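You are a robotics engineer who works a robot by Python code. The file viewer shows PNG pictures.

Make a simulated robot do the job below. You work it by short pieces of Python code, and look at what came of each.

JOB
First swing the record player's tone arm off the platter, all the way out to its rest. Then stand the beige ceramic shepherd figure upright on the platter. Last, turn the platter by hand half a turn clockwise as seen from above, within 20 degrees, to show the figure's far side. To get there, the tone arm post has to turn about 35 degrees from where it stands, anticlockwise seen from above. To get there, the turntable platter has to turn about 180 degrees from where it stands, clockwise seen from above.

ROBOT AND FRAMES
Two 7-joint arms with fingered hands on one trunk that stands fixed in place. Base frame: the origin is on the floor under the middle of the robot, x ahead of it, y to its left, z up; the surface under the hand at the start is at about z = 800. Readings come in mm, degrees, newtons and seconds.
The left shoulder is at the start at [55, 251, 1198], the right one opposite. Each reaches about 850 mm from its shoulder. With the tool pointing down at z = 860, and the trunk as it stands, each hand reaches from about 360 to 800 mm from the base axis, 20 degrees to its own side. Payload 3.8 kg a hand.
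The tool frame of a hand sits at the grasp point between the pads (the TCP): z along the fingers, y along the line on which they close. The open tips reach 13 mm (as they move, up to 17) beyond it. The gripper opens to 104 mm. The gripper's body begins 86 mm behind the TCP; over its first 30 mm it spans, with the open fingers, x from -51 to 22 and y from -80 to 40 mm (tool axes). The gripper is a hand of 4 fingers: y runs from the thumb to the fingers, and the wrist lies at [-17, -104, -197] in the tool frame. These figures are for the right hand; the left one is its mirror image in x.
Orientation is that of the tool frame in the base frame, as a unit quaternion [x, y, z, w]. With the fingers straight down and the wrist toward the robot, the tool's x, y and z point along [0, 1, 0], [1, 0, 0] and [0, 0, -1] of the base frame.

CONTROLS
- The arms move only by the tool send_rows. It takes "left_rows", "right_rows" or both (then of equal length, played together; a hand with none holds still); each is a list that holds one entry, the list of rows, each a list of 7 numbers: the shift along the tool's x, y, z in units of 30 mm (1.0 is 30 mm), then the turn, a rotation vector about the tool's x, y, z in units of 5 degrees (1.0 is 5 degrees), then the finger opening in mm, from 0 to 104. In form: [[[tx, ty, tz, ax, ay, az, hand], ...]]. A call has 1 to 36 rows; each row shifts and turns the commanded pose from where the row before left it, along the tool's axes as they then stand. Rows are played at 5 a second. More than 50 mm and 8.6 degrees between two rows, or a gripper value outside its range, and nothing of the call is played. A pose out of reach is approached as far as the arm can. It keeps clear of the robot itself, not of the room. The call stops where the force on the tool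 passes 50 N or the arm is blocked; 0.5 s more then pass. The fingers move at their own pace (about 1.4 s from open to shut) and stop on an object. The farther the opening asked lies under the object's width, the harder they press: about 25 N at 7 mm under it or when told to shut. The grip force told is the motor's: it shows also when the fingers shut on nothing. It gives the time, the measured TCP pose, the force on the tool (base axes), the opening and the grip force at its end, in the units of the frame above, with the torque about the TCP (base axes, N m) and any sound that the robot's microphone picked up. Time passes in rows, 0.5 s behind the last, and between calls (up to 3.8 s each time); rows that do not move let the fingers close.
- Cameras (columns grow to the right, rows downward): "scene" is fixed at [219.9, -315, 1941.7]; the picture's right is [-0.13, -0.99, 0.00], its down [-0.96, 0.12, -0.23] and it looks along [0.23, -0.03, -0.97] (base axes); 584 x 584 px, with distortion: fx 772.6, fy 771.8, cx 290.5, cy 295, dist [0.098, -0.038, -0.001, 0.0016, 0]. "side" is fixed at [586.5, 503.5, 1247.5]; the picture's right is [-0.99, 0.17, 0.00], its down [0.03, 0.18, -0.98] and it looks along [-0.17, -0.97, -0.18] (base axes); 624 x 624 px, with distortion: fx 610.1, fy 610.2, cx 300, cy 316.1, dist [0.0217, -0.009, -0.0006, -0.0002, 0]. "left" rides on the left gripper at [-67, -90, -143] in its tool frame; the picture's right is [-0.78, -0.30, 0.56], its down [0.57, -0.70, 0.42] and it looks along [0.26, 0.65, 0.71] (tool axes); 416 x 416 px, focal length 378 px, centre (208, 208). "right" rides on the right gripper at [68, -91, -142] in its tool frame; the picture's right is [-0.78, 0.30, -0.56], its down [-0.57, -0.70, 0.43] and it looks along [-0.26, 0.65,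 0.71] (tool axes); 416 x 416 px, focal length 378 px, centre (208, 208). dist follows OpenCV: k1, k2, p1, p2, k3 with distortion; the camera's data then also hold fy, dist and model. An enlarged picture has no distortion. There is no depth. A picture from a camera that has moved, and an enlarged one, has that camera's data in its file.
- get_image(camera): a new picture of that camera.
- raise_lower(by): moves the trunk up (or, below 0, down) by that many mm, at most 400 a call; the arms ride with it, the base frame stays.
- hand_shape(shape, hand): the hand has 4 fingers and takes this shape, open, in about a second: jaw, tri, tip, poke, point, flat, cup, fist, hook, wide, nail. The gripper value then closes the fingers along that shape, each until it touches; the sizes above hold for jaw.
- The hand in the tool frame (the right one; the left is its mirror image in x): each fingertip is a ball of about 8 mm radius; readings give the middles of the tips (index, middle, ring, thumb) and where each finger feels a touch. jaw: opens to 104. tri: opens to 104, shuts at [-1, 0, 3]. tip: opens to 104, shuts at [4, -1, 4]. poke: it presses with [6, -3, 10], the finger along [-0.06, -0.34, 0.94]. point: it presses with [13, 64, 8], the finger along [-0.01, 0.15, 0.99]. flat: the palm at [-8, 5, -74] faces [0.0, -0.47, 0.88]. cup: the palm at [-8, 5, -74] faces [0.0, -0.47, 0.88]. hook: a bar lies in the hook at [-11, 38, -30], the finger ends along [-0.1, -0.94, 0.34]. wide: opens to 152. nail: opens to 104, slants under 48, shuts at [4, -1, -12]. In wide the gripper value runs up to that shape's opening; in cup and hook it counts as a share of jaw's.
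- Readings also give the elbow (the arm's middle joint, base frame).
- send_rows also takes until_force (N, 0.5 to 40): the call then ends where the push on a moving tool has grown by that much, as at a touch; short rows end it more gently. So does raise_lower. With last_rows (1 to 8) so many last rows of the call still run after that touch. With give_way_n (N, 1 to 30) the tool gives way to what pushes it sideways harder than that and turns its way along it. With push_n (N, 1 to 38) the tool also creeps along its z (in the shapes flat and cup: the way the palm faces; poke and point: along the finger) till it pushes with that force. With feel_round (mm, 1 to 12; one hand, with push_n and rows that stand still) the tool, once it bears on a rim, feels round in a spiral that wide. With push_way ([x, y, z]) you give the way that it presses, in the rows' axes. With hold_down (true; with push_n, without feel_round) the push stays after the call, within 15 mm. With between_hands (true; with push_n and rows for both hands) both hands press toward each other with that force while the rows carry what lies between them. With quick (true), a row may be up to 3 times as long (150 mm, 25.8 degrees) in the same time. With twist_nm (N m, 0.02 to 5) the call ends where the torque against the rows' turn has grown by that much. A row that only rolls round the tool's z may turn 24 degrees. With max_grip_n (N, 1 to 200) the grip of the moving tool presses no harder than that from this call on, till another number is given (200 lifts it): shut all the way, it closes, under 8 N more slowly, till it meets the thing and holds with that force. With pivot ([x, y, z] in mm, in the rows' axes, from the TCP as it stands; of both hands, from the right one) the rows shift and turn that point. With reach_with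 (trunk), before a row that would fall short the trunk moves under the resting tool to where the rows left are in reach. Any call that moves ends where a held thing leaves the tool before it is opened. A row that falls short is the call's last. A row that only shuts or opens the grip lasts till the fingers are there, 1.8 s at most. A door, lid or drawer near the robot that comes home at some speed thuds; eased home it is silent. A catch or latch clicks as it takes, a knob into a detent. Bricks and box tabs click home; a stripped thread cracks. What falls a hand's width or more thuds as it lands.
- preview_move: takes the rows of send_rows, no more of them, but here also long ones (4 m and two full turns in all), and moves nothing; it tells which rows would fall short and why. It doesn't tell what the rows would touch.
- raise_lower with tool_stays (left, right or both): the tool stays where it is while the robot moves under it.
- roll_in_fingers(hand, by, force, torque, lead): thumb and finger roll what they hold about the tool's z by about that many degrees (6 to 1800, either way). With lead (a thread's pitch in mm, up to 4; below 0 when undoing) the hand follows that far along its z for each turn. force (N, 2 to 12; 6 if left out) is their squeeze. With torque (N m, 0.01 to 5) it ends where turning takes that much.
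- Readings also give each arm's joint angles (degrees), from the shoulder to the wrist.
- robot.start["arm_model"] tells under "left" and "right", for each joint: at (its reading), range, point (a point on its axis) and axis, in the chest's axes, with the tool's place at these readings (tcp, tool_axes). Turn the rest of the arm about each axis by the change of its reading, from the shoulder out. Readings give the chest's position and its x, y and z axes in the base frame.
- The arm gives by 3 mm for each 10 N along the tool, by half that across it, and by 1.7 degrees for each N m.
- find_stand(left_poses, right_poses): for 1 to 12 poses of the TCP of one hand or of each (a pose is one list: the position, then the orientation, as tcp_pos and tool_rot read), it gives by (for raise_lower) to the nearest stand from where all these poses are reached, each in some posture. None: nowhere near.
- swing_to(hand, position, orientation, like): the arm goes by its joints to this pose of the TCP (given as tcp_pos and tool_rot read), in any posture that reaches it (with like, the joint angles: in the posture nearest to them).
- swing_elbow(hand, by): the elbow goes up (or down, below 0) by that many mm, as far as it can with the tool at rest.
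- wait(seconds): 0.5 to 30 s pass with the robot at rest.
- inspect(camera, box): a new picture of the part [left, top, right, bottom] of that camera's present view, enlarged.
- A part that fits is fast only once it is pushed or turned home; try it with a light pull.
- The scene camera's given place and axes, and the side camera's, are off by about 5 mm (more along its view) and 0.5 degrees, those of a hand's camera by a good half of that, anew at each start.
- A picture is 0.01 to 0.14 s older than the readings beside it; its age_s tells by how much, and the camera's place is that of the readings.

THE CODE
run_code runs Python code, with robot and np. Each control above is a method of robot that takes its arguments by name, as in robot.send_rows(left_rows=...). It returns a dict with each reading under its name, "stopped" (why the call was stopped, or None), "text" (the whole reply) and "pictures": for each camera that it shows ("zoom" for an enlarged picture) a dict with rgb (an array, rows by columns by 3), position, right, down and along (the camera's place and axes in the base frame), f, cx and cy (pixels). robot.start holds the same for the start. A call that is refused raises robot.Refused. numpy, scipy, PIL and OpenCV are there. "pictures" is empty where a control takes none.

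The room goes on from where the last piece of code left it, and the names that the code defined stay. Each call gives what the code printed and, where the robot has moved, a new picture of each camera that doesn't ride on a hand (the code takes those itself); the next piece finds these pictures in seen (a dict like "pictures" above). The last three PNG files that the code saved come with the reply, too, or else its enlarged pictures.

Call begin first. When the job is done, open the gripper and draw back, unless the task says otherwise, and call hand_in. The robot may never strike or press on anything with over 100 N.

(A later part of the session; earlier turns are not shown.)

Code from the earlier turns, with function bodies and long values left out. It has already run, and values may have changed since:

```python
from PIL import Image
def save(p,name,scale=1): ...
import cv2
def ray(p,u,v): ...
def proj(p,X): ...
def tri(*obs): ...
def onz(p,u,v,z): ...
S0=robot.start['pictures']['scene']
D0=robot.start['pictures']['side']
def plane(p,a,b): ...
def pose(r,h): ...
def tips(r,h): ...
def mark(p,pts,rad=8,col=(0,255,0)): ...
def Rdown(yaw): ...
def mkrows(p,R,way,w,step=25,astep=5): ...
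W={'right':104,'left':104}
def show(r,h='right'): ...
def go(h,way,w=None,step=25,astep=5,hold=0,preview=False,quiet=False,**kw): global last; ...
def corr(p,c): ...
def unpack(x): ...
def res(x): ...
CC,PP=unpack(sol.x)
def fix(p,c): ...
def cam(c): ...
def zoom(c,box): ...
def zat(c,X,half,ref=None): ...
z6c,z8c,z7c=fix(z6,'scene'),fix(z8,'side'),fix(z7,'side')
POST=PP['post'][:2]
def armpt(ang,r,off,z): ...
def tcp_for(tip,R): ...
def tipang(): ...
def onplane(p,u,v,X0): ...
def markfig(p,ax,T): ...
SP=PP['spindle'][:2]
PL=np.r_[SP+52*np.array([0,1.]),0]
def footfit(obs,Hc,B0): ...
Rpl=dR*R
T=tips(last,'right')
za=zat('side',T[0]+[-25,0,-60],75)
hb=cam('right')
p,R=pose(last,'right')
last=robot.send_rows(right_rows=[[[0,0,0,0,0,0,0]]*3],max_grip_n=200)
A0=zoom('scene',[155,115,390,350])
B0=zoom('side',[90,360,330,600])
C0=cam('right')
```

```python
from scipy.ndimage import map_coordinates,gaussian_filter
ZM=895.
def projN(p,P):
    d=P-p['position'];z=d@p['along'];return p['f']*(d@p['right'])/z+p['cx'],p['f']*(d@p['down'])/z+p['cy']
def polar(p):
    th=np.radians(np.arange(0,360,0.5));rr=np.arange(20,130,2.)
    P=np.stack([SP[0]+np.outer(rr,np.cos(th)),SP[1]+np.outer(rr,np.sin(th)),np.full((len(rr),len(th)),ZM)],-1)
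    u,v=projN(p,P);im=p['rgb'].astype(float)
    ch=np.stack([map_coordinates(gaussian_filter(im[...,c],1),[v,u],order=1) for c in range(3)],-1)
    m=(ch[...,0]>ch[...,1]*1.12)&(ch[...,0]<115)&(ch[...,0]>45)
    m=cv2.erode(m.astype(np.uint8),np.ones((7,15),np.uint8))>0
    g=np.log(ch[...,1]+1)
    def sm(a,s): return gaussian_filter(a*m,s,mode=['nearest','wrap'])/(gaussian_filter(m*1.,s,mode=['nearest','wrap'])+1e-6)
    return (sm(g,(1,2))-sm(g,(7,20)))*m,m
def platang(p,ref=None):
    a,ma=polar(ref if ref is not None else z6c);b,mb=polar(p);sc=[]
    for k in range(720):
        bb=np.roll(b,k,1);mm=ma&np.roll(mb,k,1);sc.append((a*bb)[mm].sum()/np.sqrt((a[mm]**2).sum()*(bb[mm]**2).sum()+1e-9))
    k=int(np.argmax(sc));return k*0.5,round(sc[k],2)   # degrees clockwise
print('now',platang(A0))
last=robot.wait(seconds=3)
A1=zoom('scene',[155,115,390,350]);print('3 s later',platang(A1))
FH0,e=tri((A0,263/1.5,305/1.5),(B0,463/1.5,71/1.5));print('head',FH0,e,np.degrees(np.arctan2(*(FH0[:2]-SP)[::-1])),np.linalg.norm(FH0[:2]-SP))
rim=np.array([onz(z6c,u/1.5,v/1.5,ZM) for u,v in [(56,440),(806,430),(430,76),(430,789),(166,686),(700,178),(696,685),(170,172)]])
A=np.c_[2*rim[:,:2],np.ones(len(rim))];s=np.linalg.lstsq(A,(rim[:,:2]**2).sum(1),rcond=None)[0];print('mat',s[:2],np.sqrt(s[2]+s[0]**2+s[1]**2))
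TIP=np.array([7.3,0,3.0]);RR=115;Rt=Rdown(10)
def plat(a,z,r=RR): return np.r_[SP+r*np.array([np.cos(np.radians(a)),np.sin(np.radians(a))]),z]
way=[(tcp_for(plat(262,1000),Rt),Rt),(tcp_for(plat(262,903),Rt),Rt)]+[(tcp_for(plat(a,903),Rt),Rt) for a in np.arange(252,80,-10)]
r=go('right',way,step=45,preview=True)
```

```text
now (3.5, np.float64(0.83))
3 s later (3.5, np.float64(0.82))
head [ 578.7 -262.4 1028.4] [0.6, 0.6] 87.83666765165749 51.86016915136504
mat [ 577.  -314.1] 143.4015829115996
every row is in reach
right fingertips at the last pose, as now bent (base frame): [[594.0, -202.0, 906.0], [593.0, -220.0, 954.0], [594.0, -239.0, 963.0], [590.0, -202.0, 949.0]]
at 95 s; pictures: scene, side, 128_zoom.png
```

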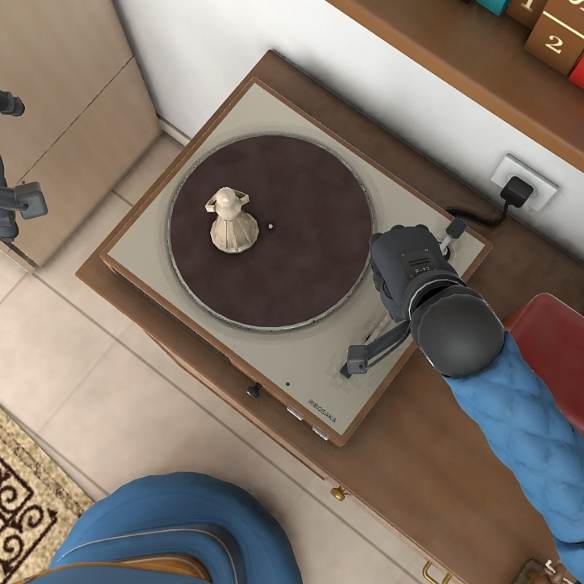

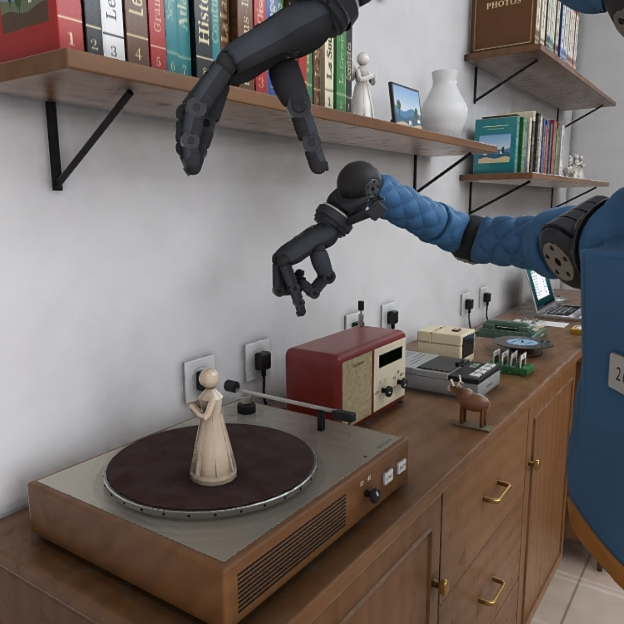

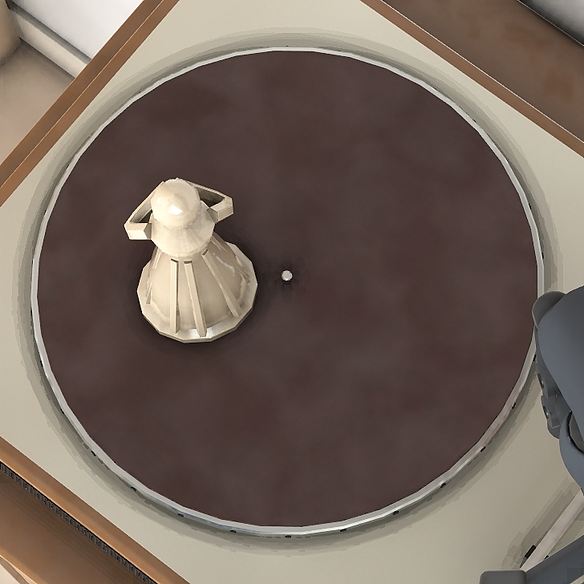

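```python
go('right',[(tcp_for(plat(262,1000),Rt),Rt),(tcp_for(plat(262,925),Rt),Rt)],step=15,hold=2)
go('right',[(tcp_for(plat(262,910),Rt),Rt)],step=4,hold=2,until_force=2.5)
if not last['stopped']:
    go('right',[(tcp_for(plat(262,897),Rt),Rt)],step=0.8,until_force=2.0)
last=robot.wait(seconds=0.6);show(last);print(last.get('right_mean force'),tips(last,'right')[0])
A=zoom('scene',[155,115,390,350]);print(platang(A))
T=tips(last,'right');Image.fromarray(mark(zat('side',T[0]+[0,0,30],60),T[:1])).save('a.png')
```

```text
right t 98.3 stop None p [ 563.9 -434.2  929.2] q [0.643, 0.766, 0.001, -0.002] F [0.2, 0.0, 0.9] T [-0.03, 0.0, 0.02] w 0.0 g 0.0 j [-54.4, 116.7, 35.4, 93.7, 88.2, -27.4, 21.8] elb [205.7, -531.1, 1259.8]
right t 99.9 stop None p [ 563.  -436.7  913.8] q [0.643, 0.766, -0.002, 0.001] F [-0.6, -0.3, 0.7] T [0.0, -0.01, -0.03] w 0.0 g 0.0 j [-55.8, 118.3, 32.9, 92.7, 87.4, -23.8, 23.3] elb [211.1, -526.3, 1260.5]
right t 103.0 stop stopped in row 13 (right hand): the force on the tool changed by as much as was asked; the commanded pose now lies on the row's line, as far along as the tool got p [ 562.6 -437.5  905.8] q [0.643, 0.766, -0.002, 0.001] F [0.3, -0.6, 0.9] T [-0.01, -0.06, 0.0] w 0.0 g 0.0 j [-56.7, 119.1, 31.6, 92.3, 86.6, -21.8, 24.5] elb [217.9, -525.8, 1259.3]
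right t 103.6 stop None p [ 562.6 -437.5  905.8] q [0.643, 0.766, -0.002, 0.001] F [-0.2, 0.6, 0.8] T [0.0, -0.01, -0.02] w 0.0 g 0.0 j [-56.6, 119.1, 31.6, 92.3, 86.6, -21.8, 24.6] elb [217.9, -525.8, 1259.3]
[-0.01, 0.19, 0.25] [ 560.9 -430.1  902.9]
(3.5, np.float64(0.82))
at 104 s; pictures: scene, side, a.png
```

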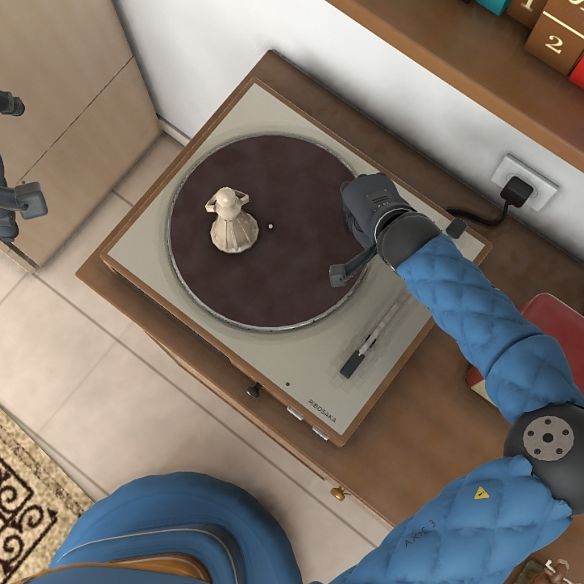

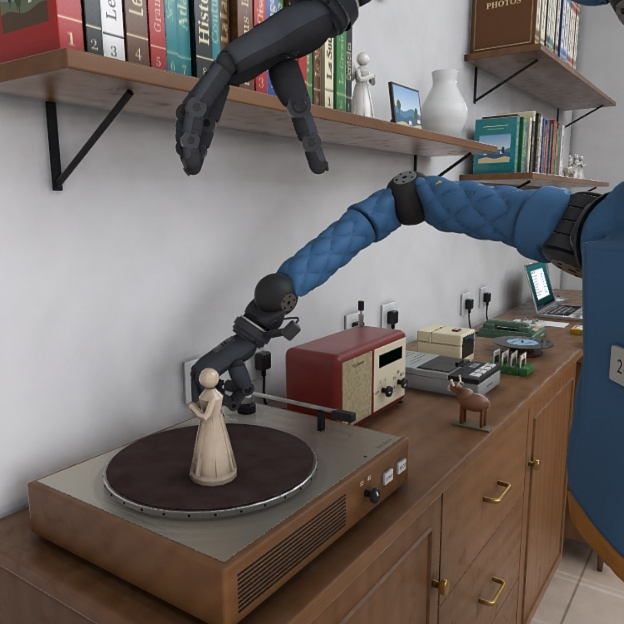

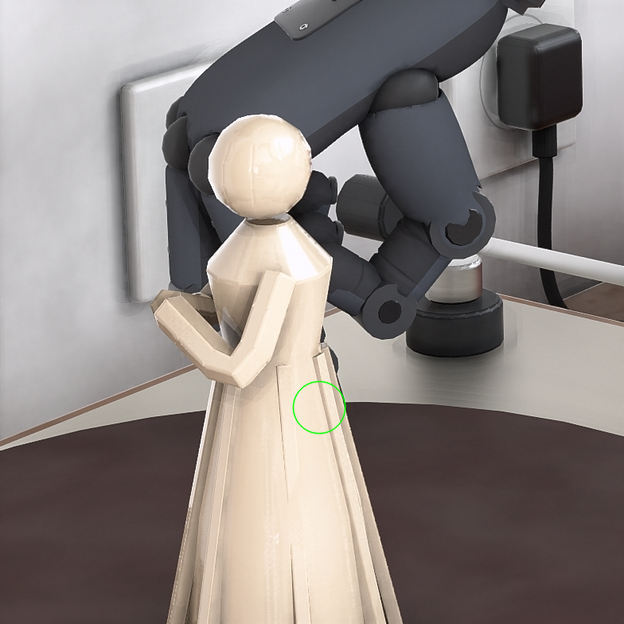

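```python
def arc(deg,n=30,push=3):
    global last
    p,R=pose(last,'right');t=tips(last,'right')[0];d=t[:2]-SP;a0=np.degrees(np.arctan2(d[1],d[0]));r=np.linalg.norm(d)
    s=np.linspace(0,1,n+1)[1:];s=0.5-0.5*np.cos(np.pi*s)
    way=[(p+plat(a0-deg*x,0,r)-plat(a0,0,r),R) for x in s]
    rows=[[0,0,0,0,0,0,0]]*3+mkrows(p,R,way,0,step=40)+[[0,0,0,0,0,0,0]]*3
    last=robot.send_rows(right_rows=[rows],push_n=push,push_way=[0,0,1]);show(last)
    t=tips(last,'right')[0];d=t[:2]-SP;print('finger from',a0%360,r,'to',np.degrees(np.arctan2(d[1],d[0]))%360,np.linalg.norm(d),t,last.get('right_mean force'))
arc(60,n=26)
A=zoom('scene',[155,115,390,350]);print(platang(A));save(A,'a.png',1.3)
```

```text
right t 110.1 stop None p [ 469.7 -364.4  905.3] q [0.643, 0.766, 0.0, 0.002] F [-0.3, -0.7, 2.5] T [0.02, 0.01, 0.04] w 0.0 g 0.1 j [-51.9, 107.2, 32.3, 120.2, 50.2, -36.4, 57.1] elb [159.7, -554.1, 1241.2]
   right_touch [[11.9, 4.6, 12.0], None, None, None]
finger from 262.21009458783294 116.96572493033209 to 201.96308748858576 116.03617298591055 [ 469.1 -357.6  901.3] [-0.35, -0.06, 3.28]
(66.0, np.float64(0.77))
at 110 s; pictures: scene, side, a.png
```

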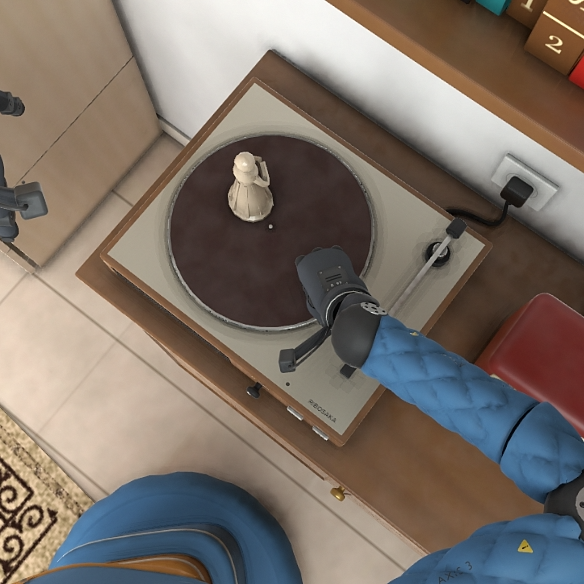

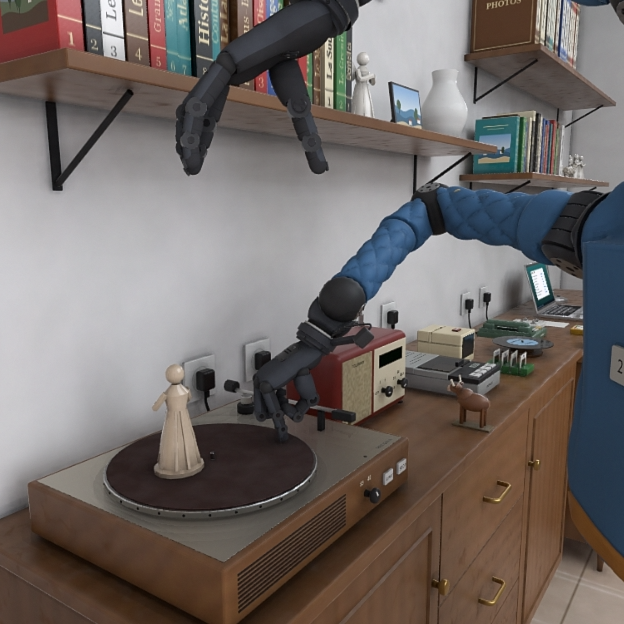

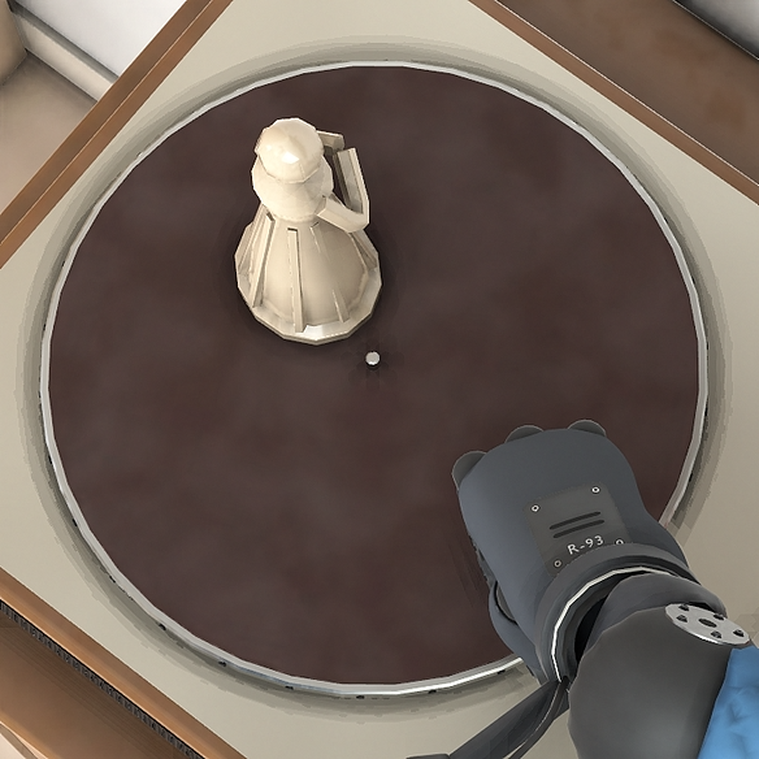

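```python
arc(58,n=26)
A=zoom('scene',[155,115,390,350]);print(platang(A));save(A,'a.png',1.3)
```

```text
right t 116.7 stop None p [ 483.6 -253.8  906.3] q [0.643, 0.766, 0.001, 0.001] F [0.3, 0.3, 3.6] T [0.02, 0.0, 0.02] w 0.0 g 0.0 j [-63.0, 125.8, 43.2, 123.5, 40.6, -45.7, 83.4] elb [253.1, -499.5, 1255.2]
   right_touch [[12.0, 6.6, 12.3], None, None, None]
finger from 201.96308748858576 116.03617298591055 to 143.92259525743833 114.49011925778743 [ 484.2 -246.8  902.1] [-0.1, -0.1, 3.38]
(125.0, np.float64(0.77))
at 117 s; pictures: scene, side, a.png
```

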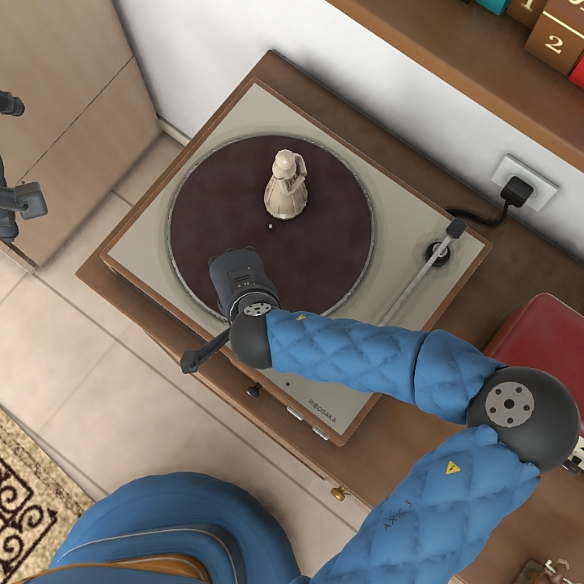

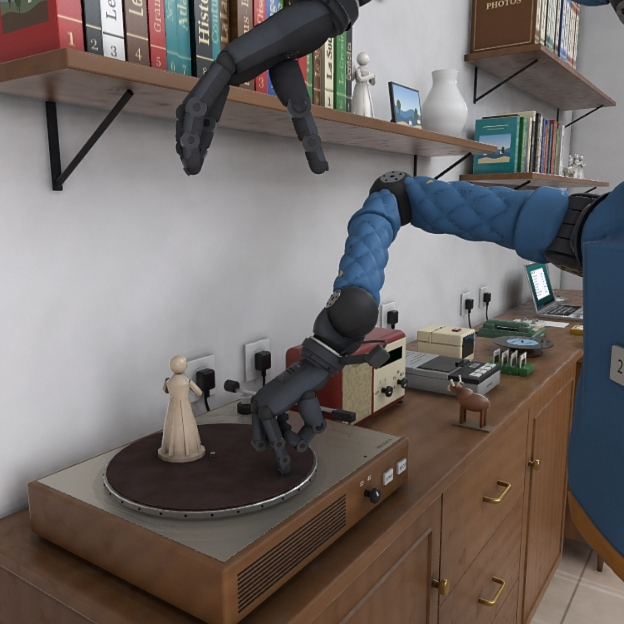

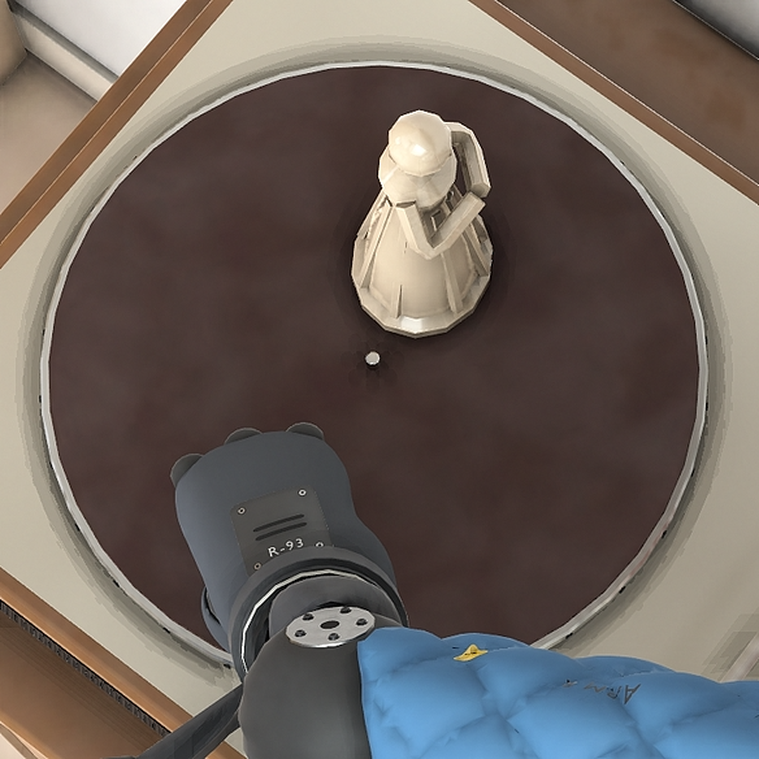

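```python
arc(57,n=28)
A=zoom('scene',[155,115,390,350]);print(platang(A));save(A,'a.png',1.3)
```

```text
right t 123.7 stop None p [ 581.6 -207.5  905.9] q [0.644, 0.765, 0.001, 0.001] F [0.4, 0.1, 2.9] T [0.02, 0.02, 0.0] w 0.0 g 0.0 j [-67.0, 143.7, 46.5, 100.9, 54.4, -37.7, 78.3] elb [318.4, -425.1, 1267.1]
   right_touch [[12.6, 4.9, 11.8], None, None, None]
finger from 143.92259525743833 114.49011925778743 to 87.23794408525714 113.85121969850009 [ 582.2 -200.5  901.7] [-0.15, 0.08, 2.8]
(180.0, np.float64(0.73))
at 124 s; pictures: scene, side, a.png
```

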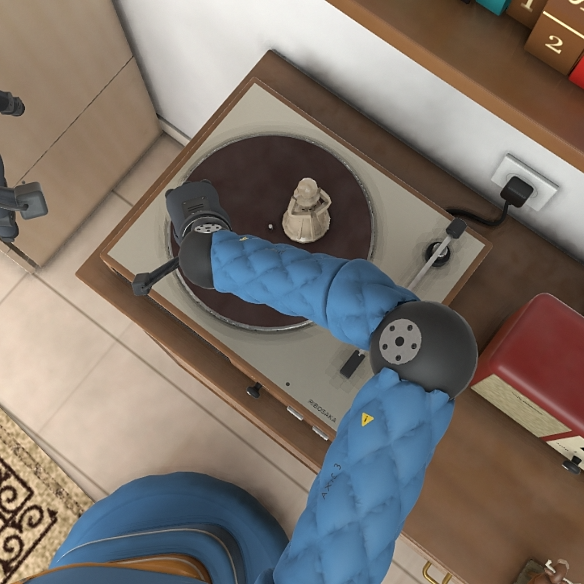

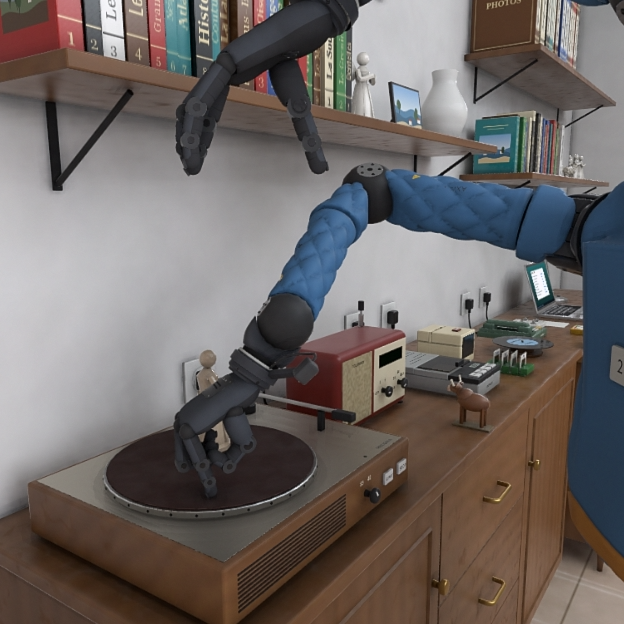

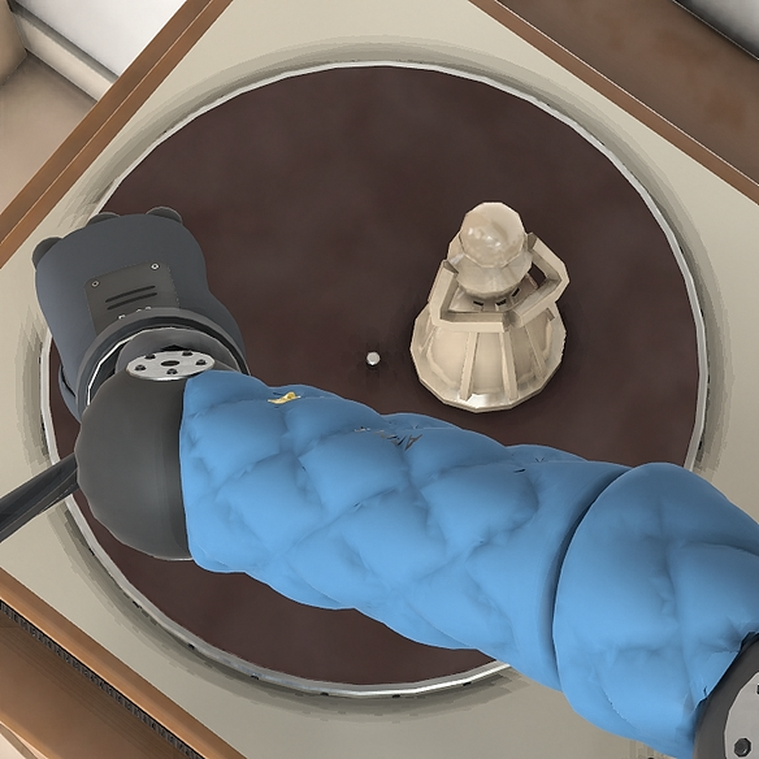

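```python
p,R=pose(last,'right')
go('right',[(p+[0,0,8],R)],step=1.5,hold=1,quiet=True)
go('right',[(p+[0,0,50],R)],step=10,hold=1)
A=zoom('scene',[155,115,390,350]);print('after lift',platang(A))
way=[([470,-250,1000],Rt),([400,-360,1070],Rt),([330,-490,1110],Rdown(10))]
r=go('right',way,preview=True)
go('right',way,step=18,hold=2)
last=robot.hand_shape(shape='jaw',hand='right');W['right']=104
last=robot.send_rows(right_rows=[[[0,0,0,0,0,0,104]]*3]);show(last)
last=robot.wait(seconds=3)
A2=zoom('scene',[155,115,390,350]);print('end',platang(A2),platang(A2,A0));save(A2,'a.png',1.5)
B2=zoom('side',[130,320,370,560]);save(B2,'b.png',1.5)
C2=zoom('scene',[300,200,490,390]);save(C2,'c.png',1.5)
```

```text
right t 126.7 stop None p [ 579.9 -207.1  955.3] q [0.643, 0.766, 0.0, 0.002] F [-0.9, 0.7, 0.2] T [0.03, 0.0, 0.02] w 0.0 g 0.1 j [-59.6, 142.9, 45.9, 103.6, 63.0, -39.3, 73.1] elb [308.0, -426.8, 1300.4]
after lift (179.0, np.float64(0.75))
every row is in reach
right fingertips at the last pose, as now bent (base frame): [[329.0, -484.0, 1106.0], [328.0, -502.0, 1154.0], [329.0, -521.0, 1163.0], [325.0, -484.0, 1149.0]]
right t 133.1 stop None p [ 330.6 -487.6 1109.6] q [0.643, 0.766, -0.001, -0.002] F [0.4, 1.3, 0.2] T [0.0, 0.05, 0.0] w 0.0 g 0.0 j [-11.9, 65.0, 60.8, 125.3, 86.3, -100.8, 6.2] elb [35.6, -552.1, 1088.6]
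right t 134.8 stop None p [ 330.5 -489.8 1109.3] q [0.643, 0.766, 0.0, -0.002] F [-0.4, -0.8, 0.7] T [0.0, -0.01, 0.0] w 95.2 g 0.1 j [-11.9, 65.0, 60.9, 125.2, 86.3, -100.9, 6.1] elb [35.6, -552.1, 1088.6]
end (179.5, np.float64(0.82)) (176.0, np.float64(0.91))
at 142 s; pictures: scene, side, a.png, b.png, c.png
```

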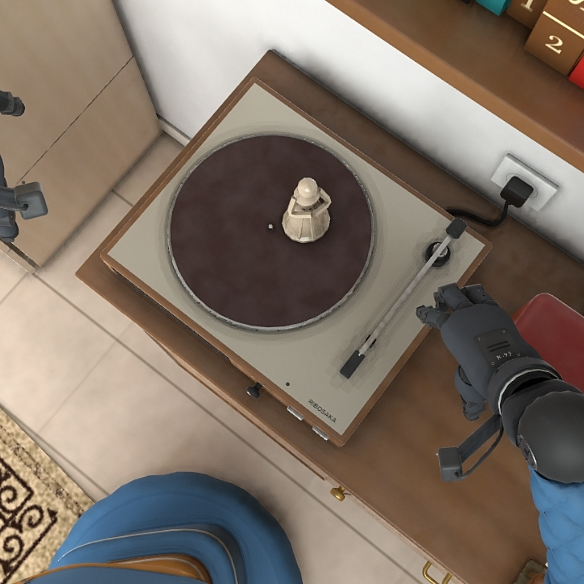

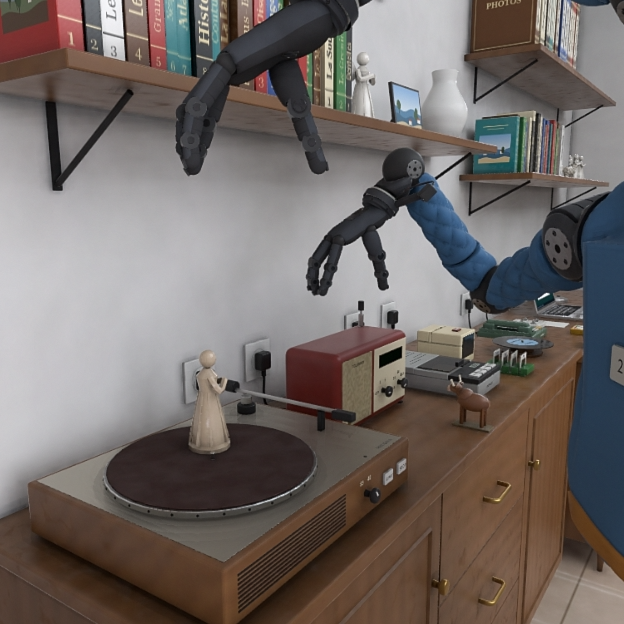

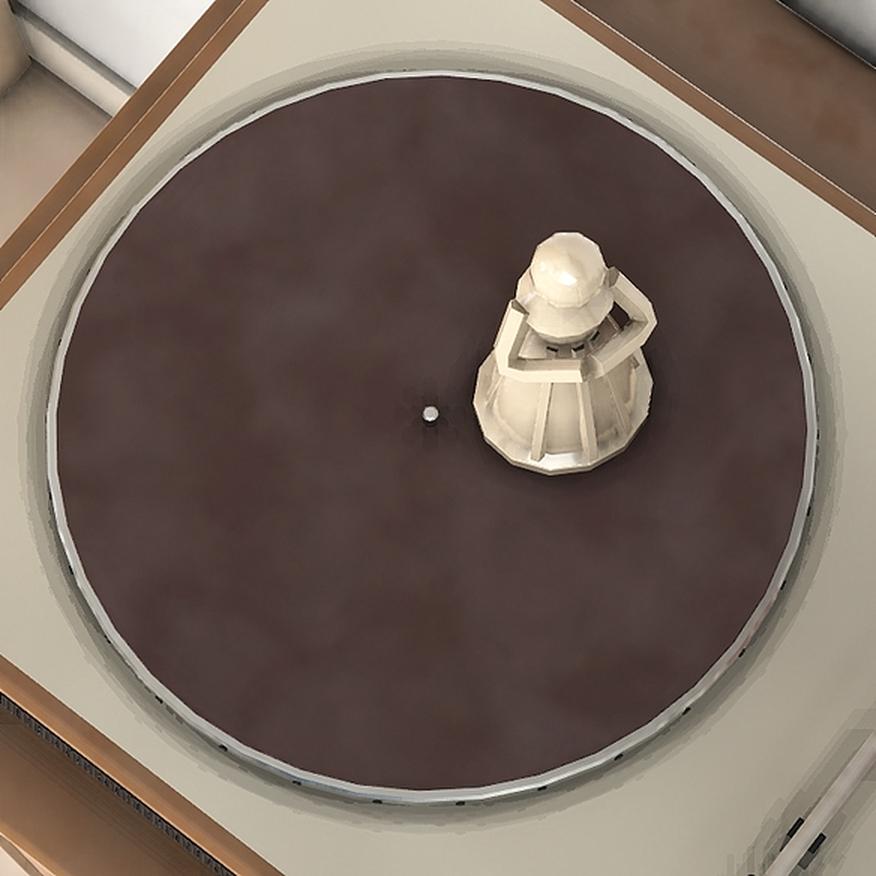

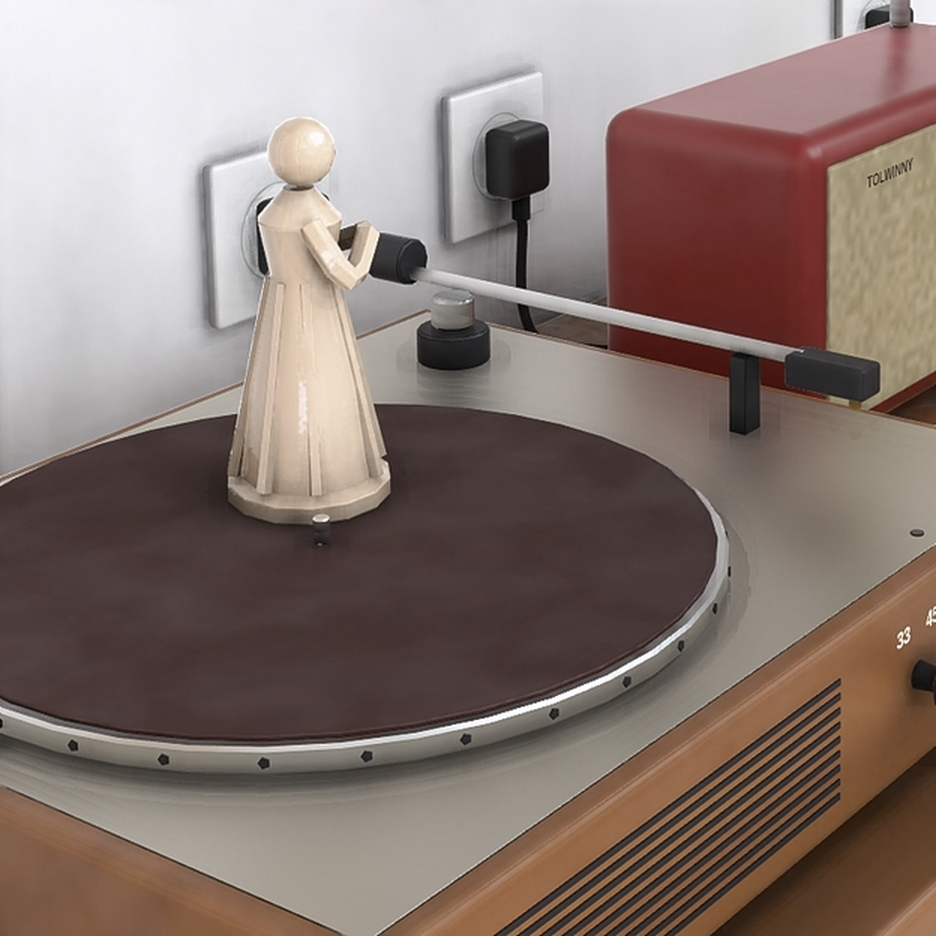

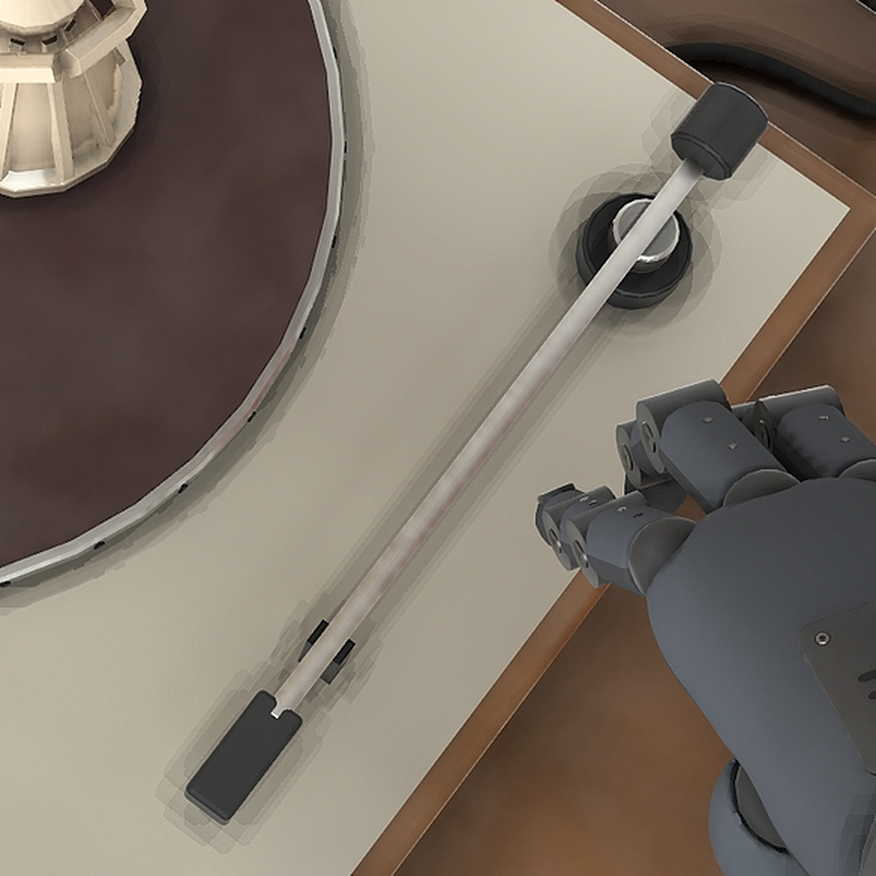

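```python
n=onz(C2,277/1.5,716/1.5,920.9);d=n[:2]-POST;d0=PP['notch'][:2]-POST
print('tone arm turned',np.degrees(np.arctan2(d[1],d[0])-np.arctan2(d0[1],d0[0])))
FH1,e=tri((A2,567/1.5,268/1.5),(B2,301/1.5,151/1.5));print('head',FH1,e,'turned cw',(np.degrees(np.arctan2(*(FH0[:2]-SP)[::-1])-np.arctan2(*(FH1[:2]-SP)[::-1])))%360,np.linalg.norm(FH1[:2]-SP))
a=cam('side')['rgb'].astype(float);b=D0['rgb'].astype(float);c=cam('scene')['rgb'].astype(float);dd=S0['rgb'].astype(float)
df=lambda x,y:np.clip(np.abs(gaussian_filter(x-y,(1,1,0))).max(-1)*4,0,255).astype(np.uint8)
im=np.zeros((624,624+584),np.uint8);im[:,:624]=df(a,b);im[:584,624:]=df(c,dd);Image.fromarray(im).save('a.png')
```

```text
tone arm turned 35.03947048959954
head [ 578.6 -365.5 1028.6] [0.6, 0.6] turned cw 175.71159534650158 51.31610363573677
at 145 s; pictures: a.png
```

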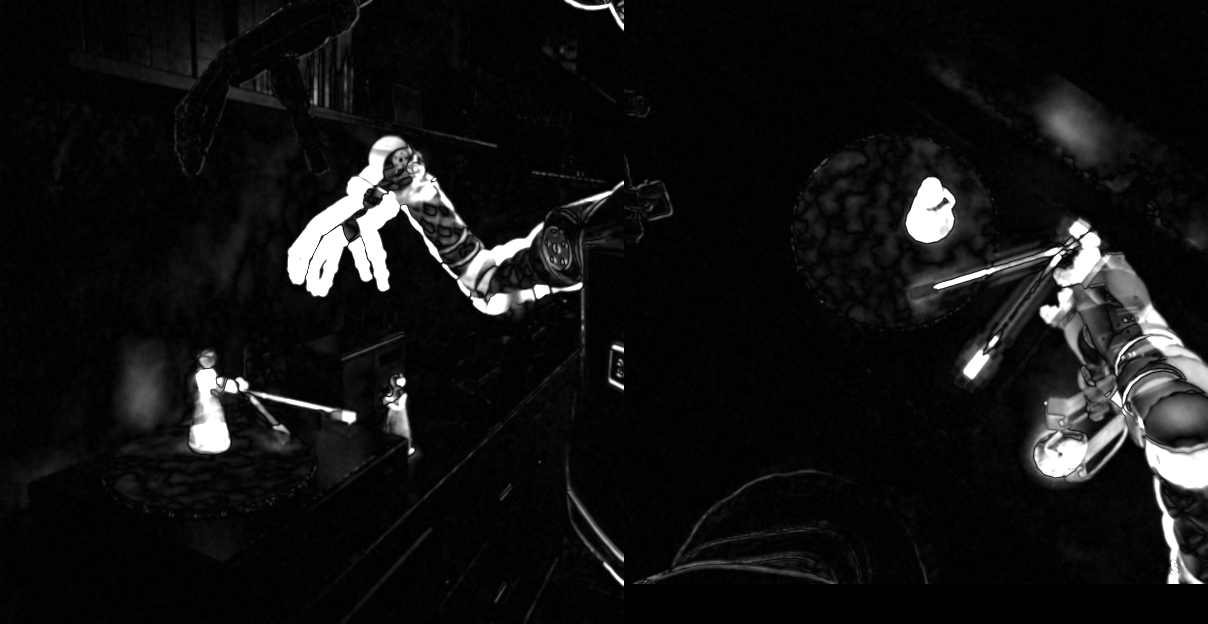

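Request:
hand_in()

```text
Handed in.
```

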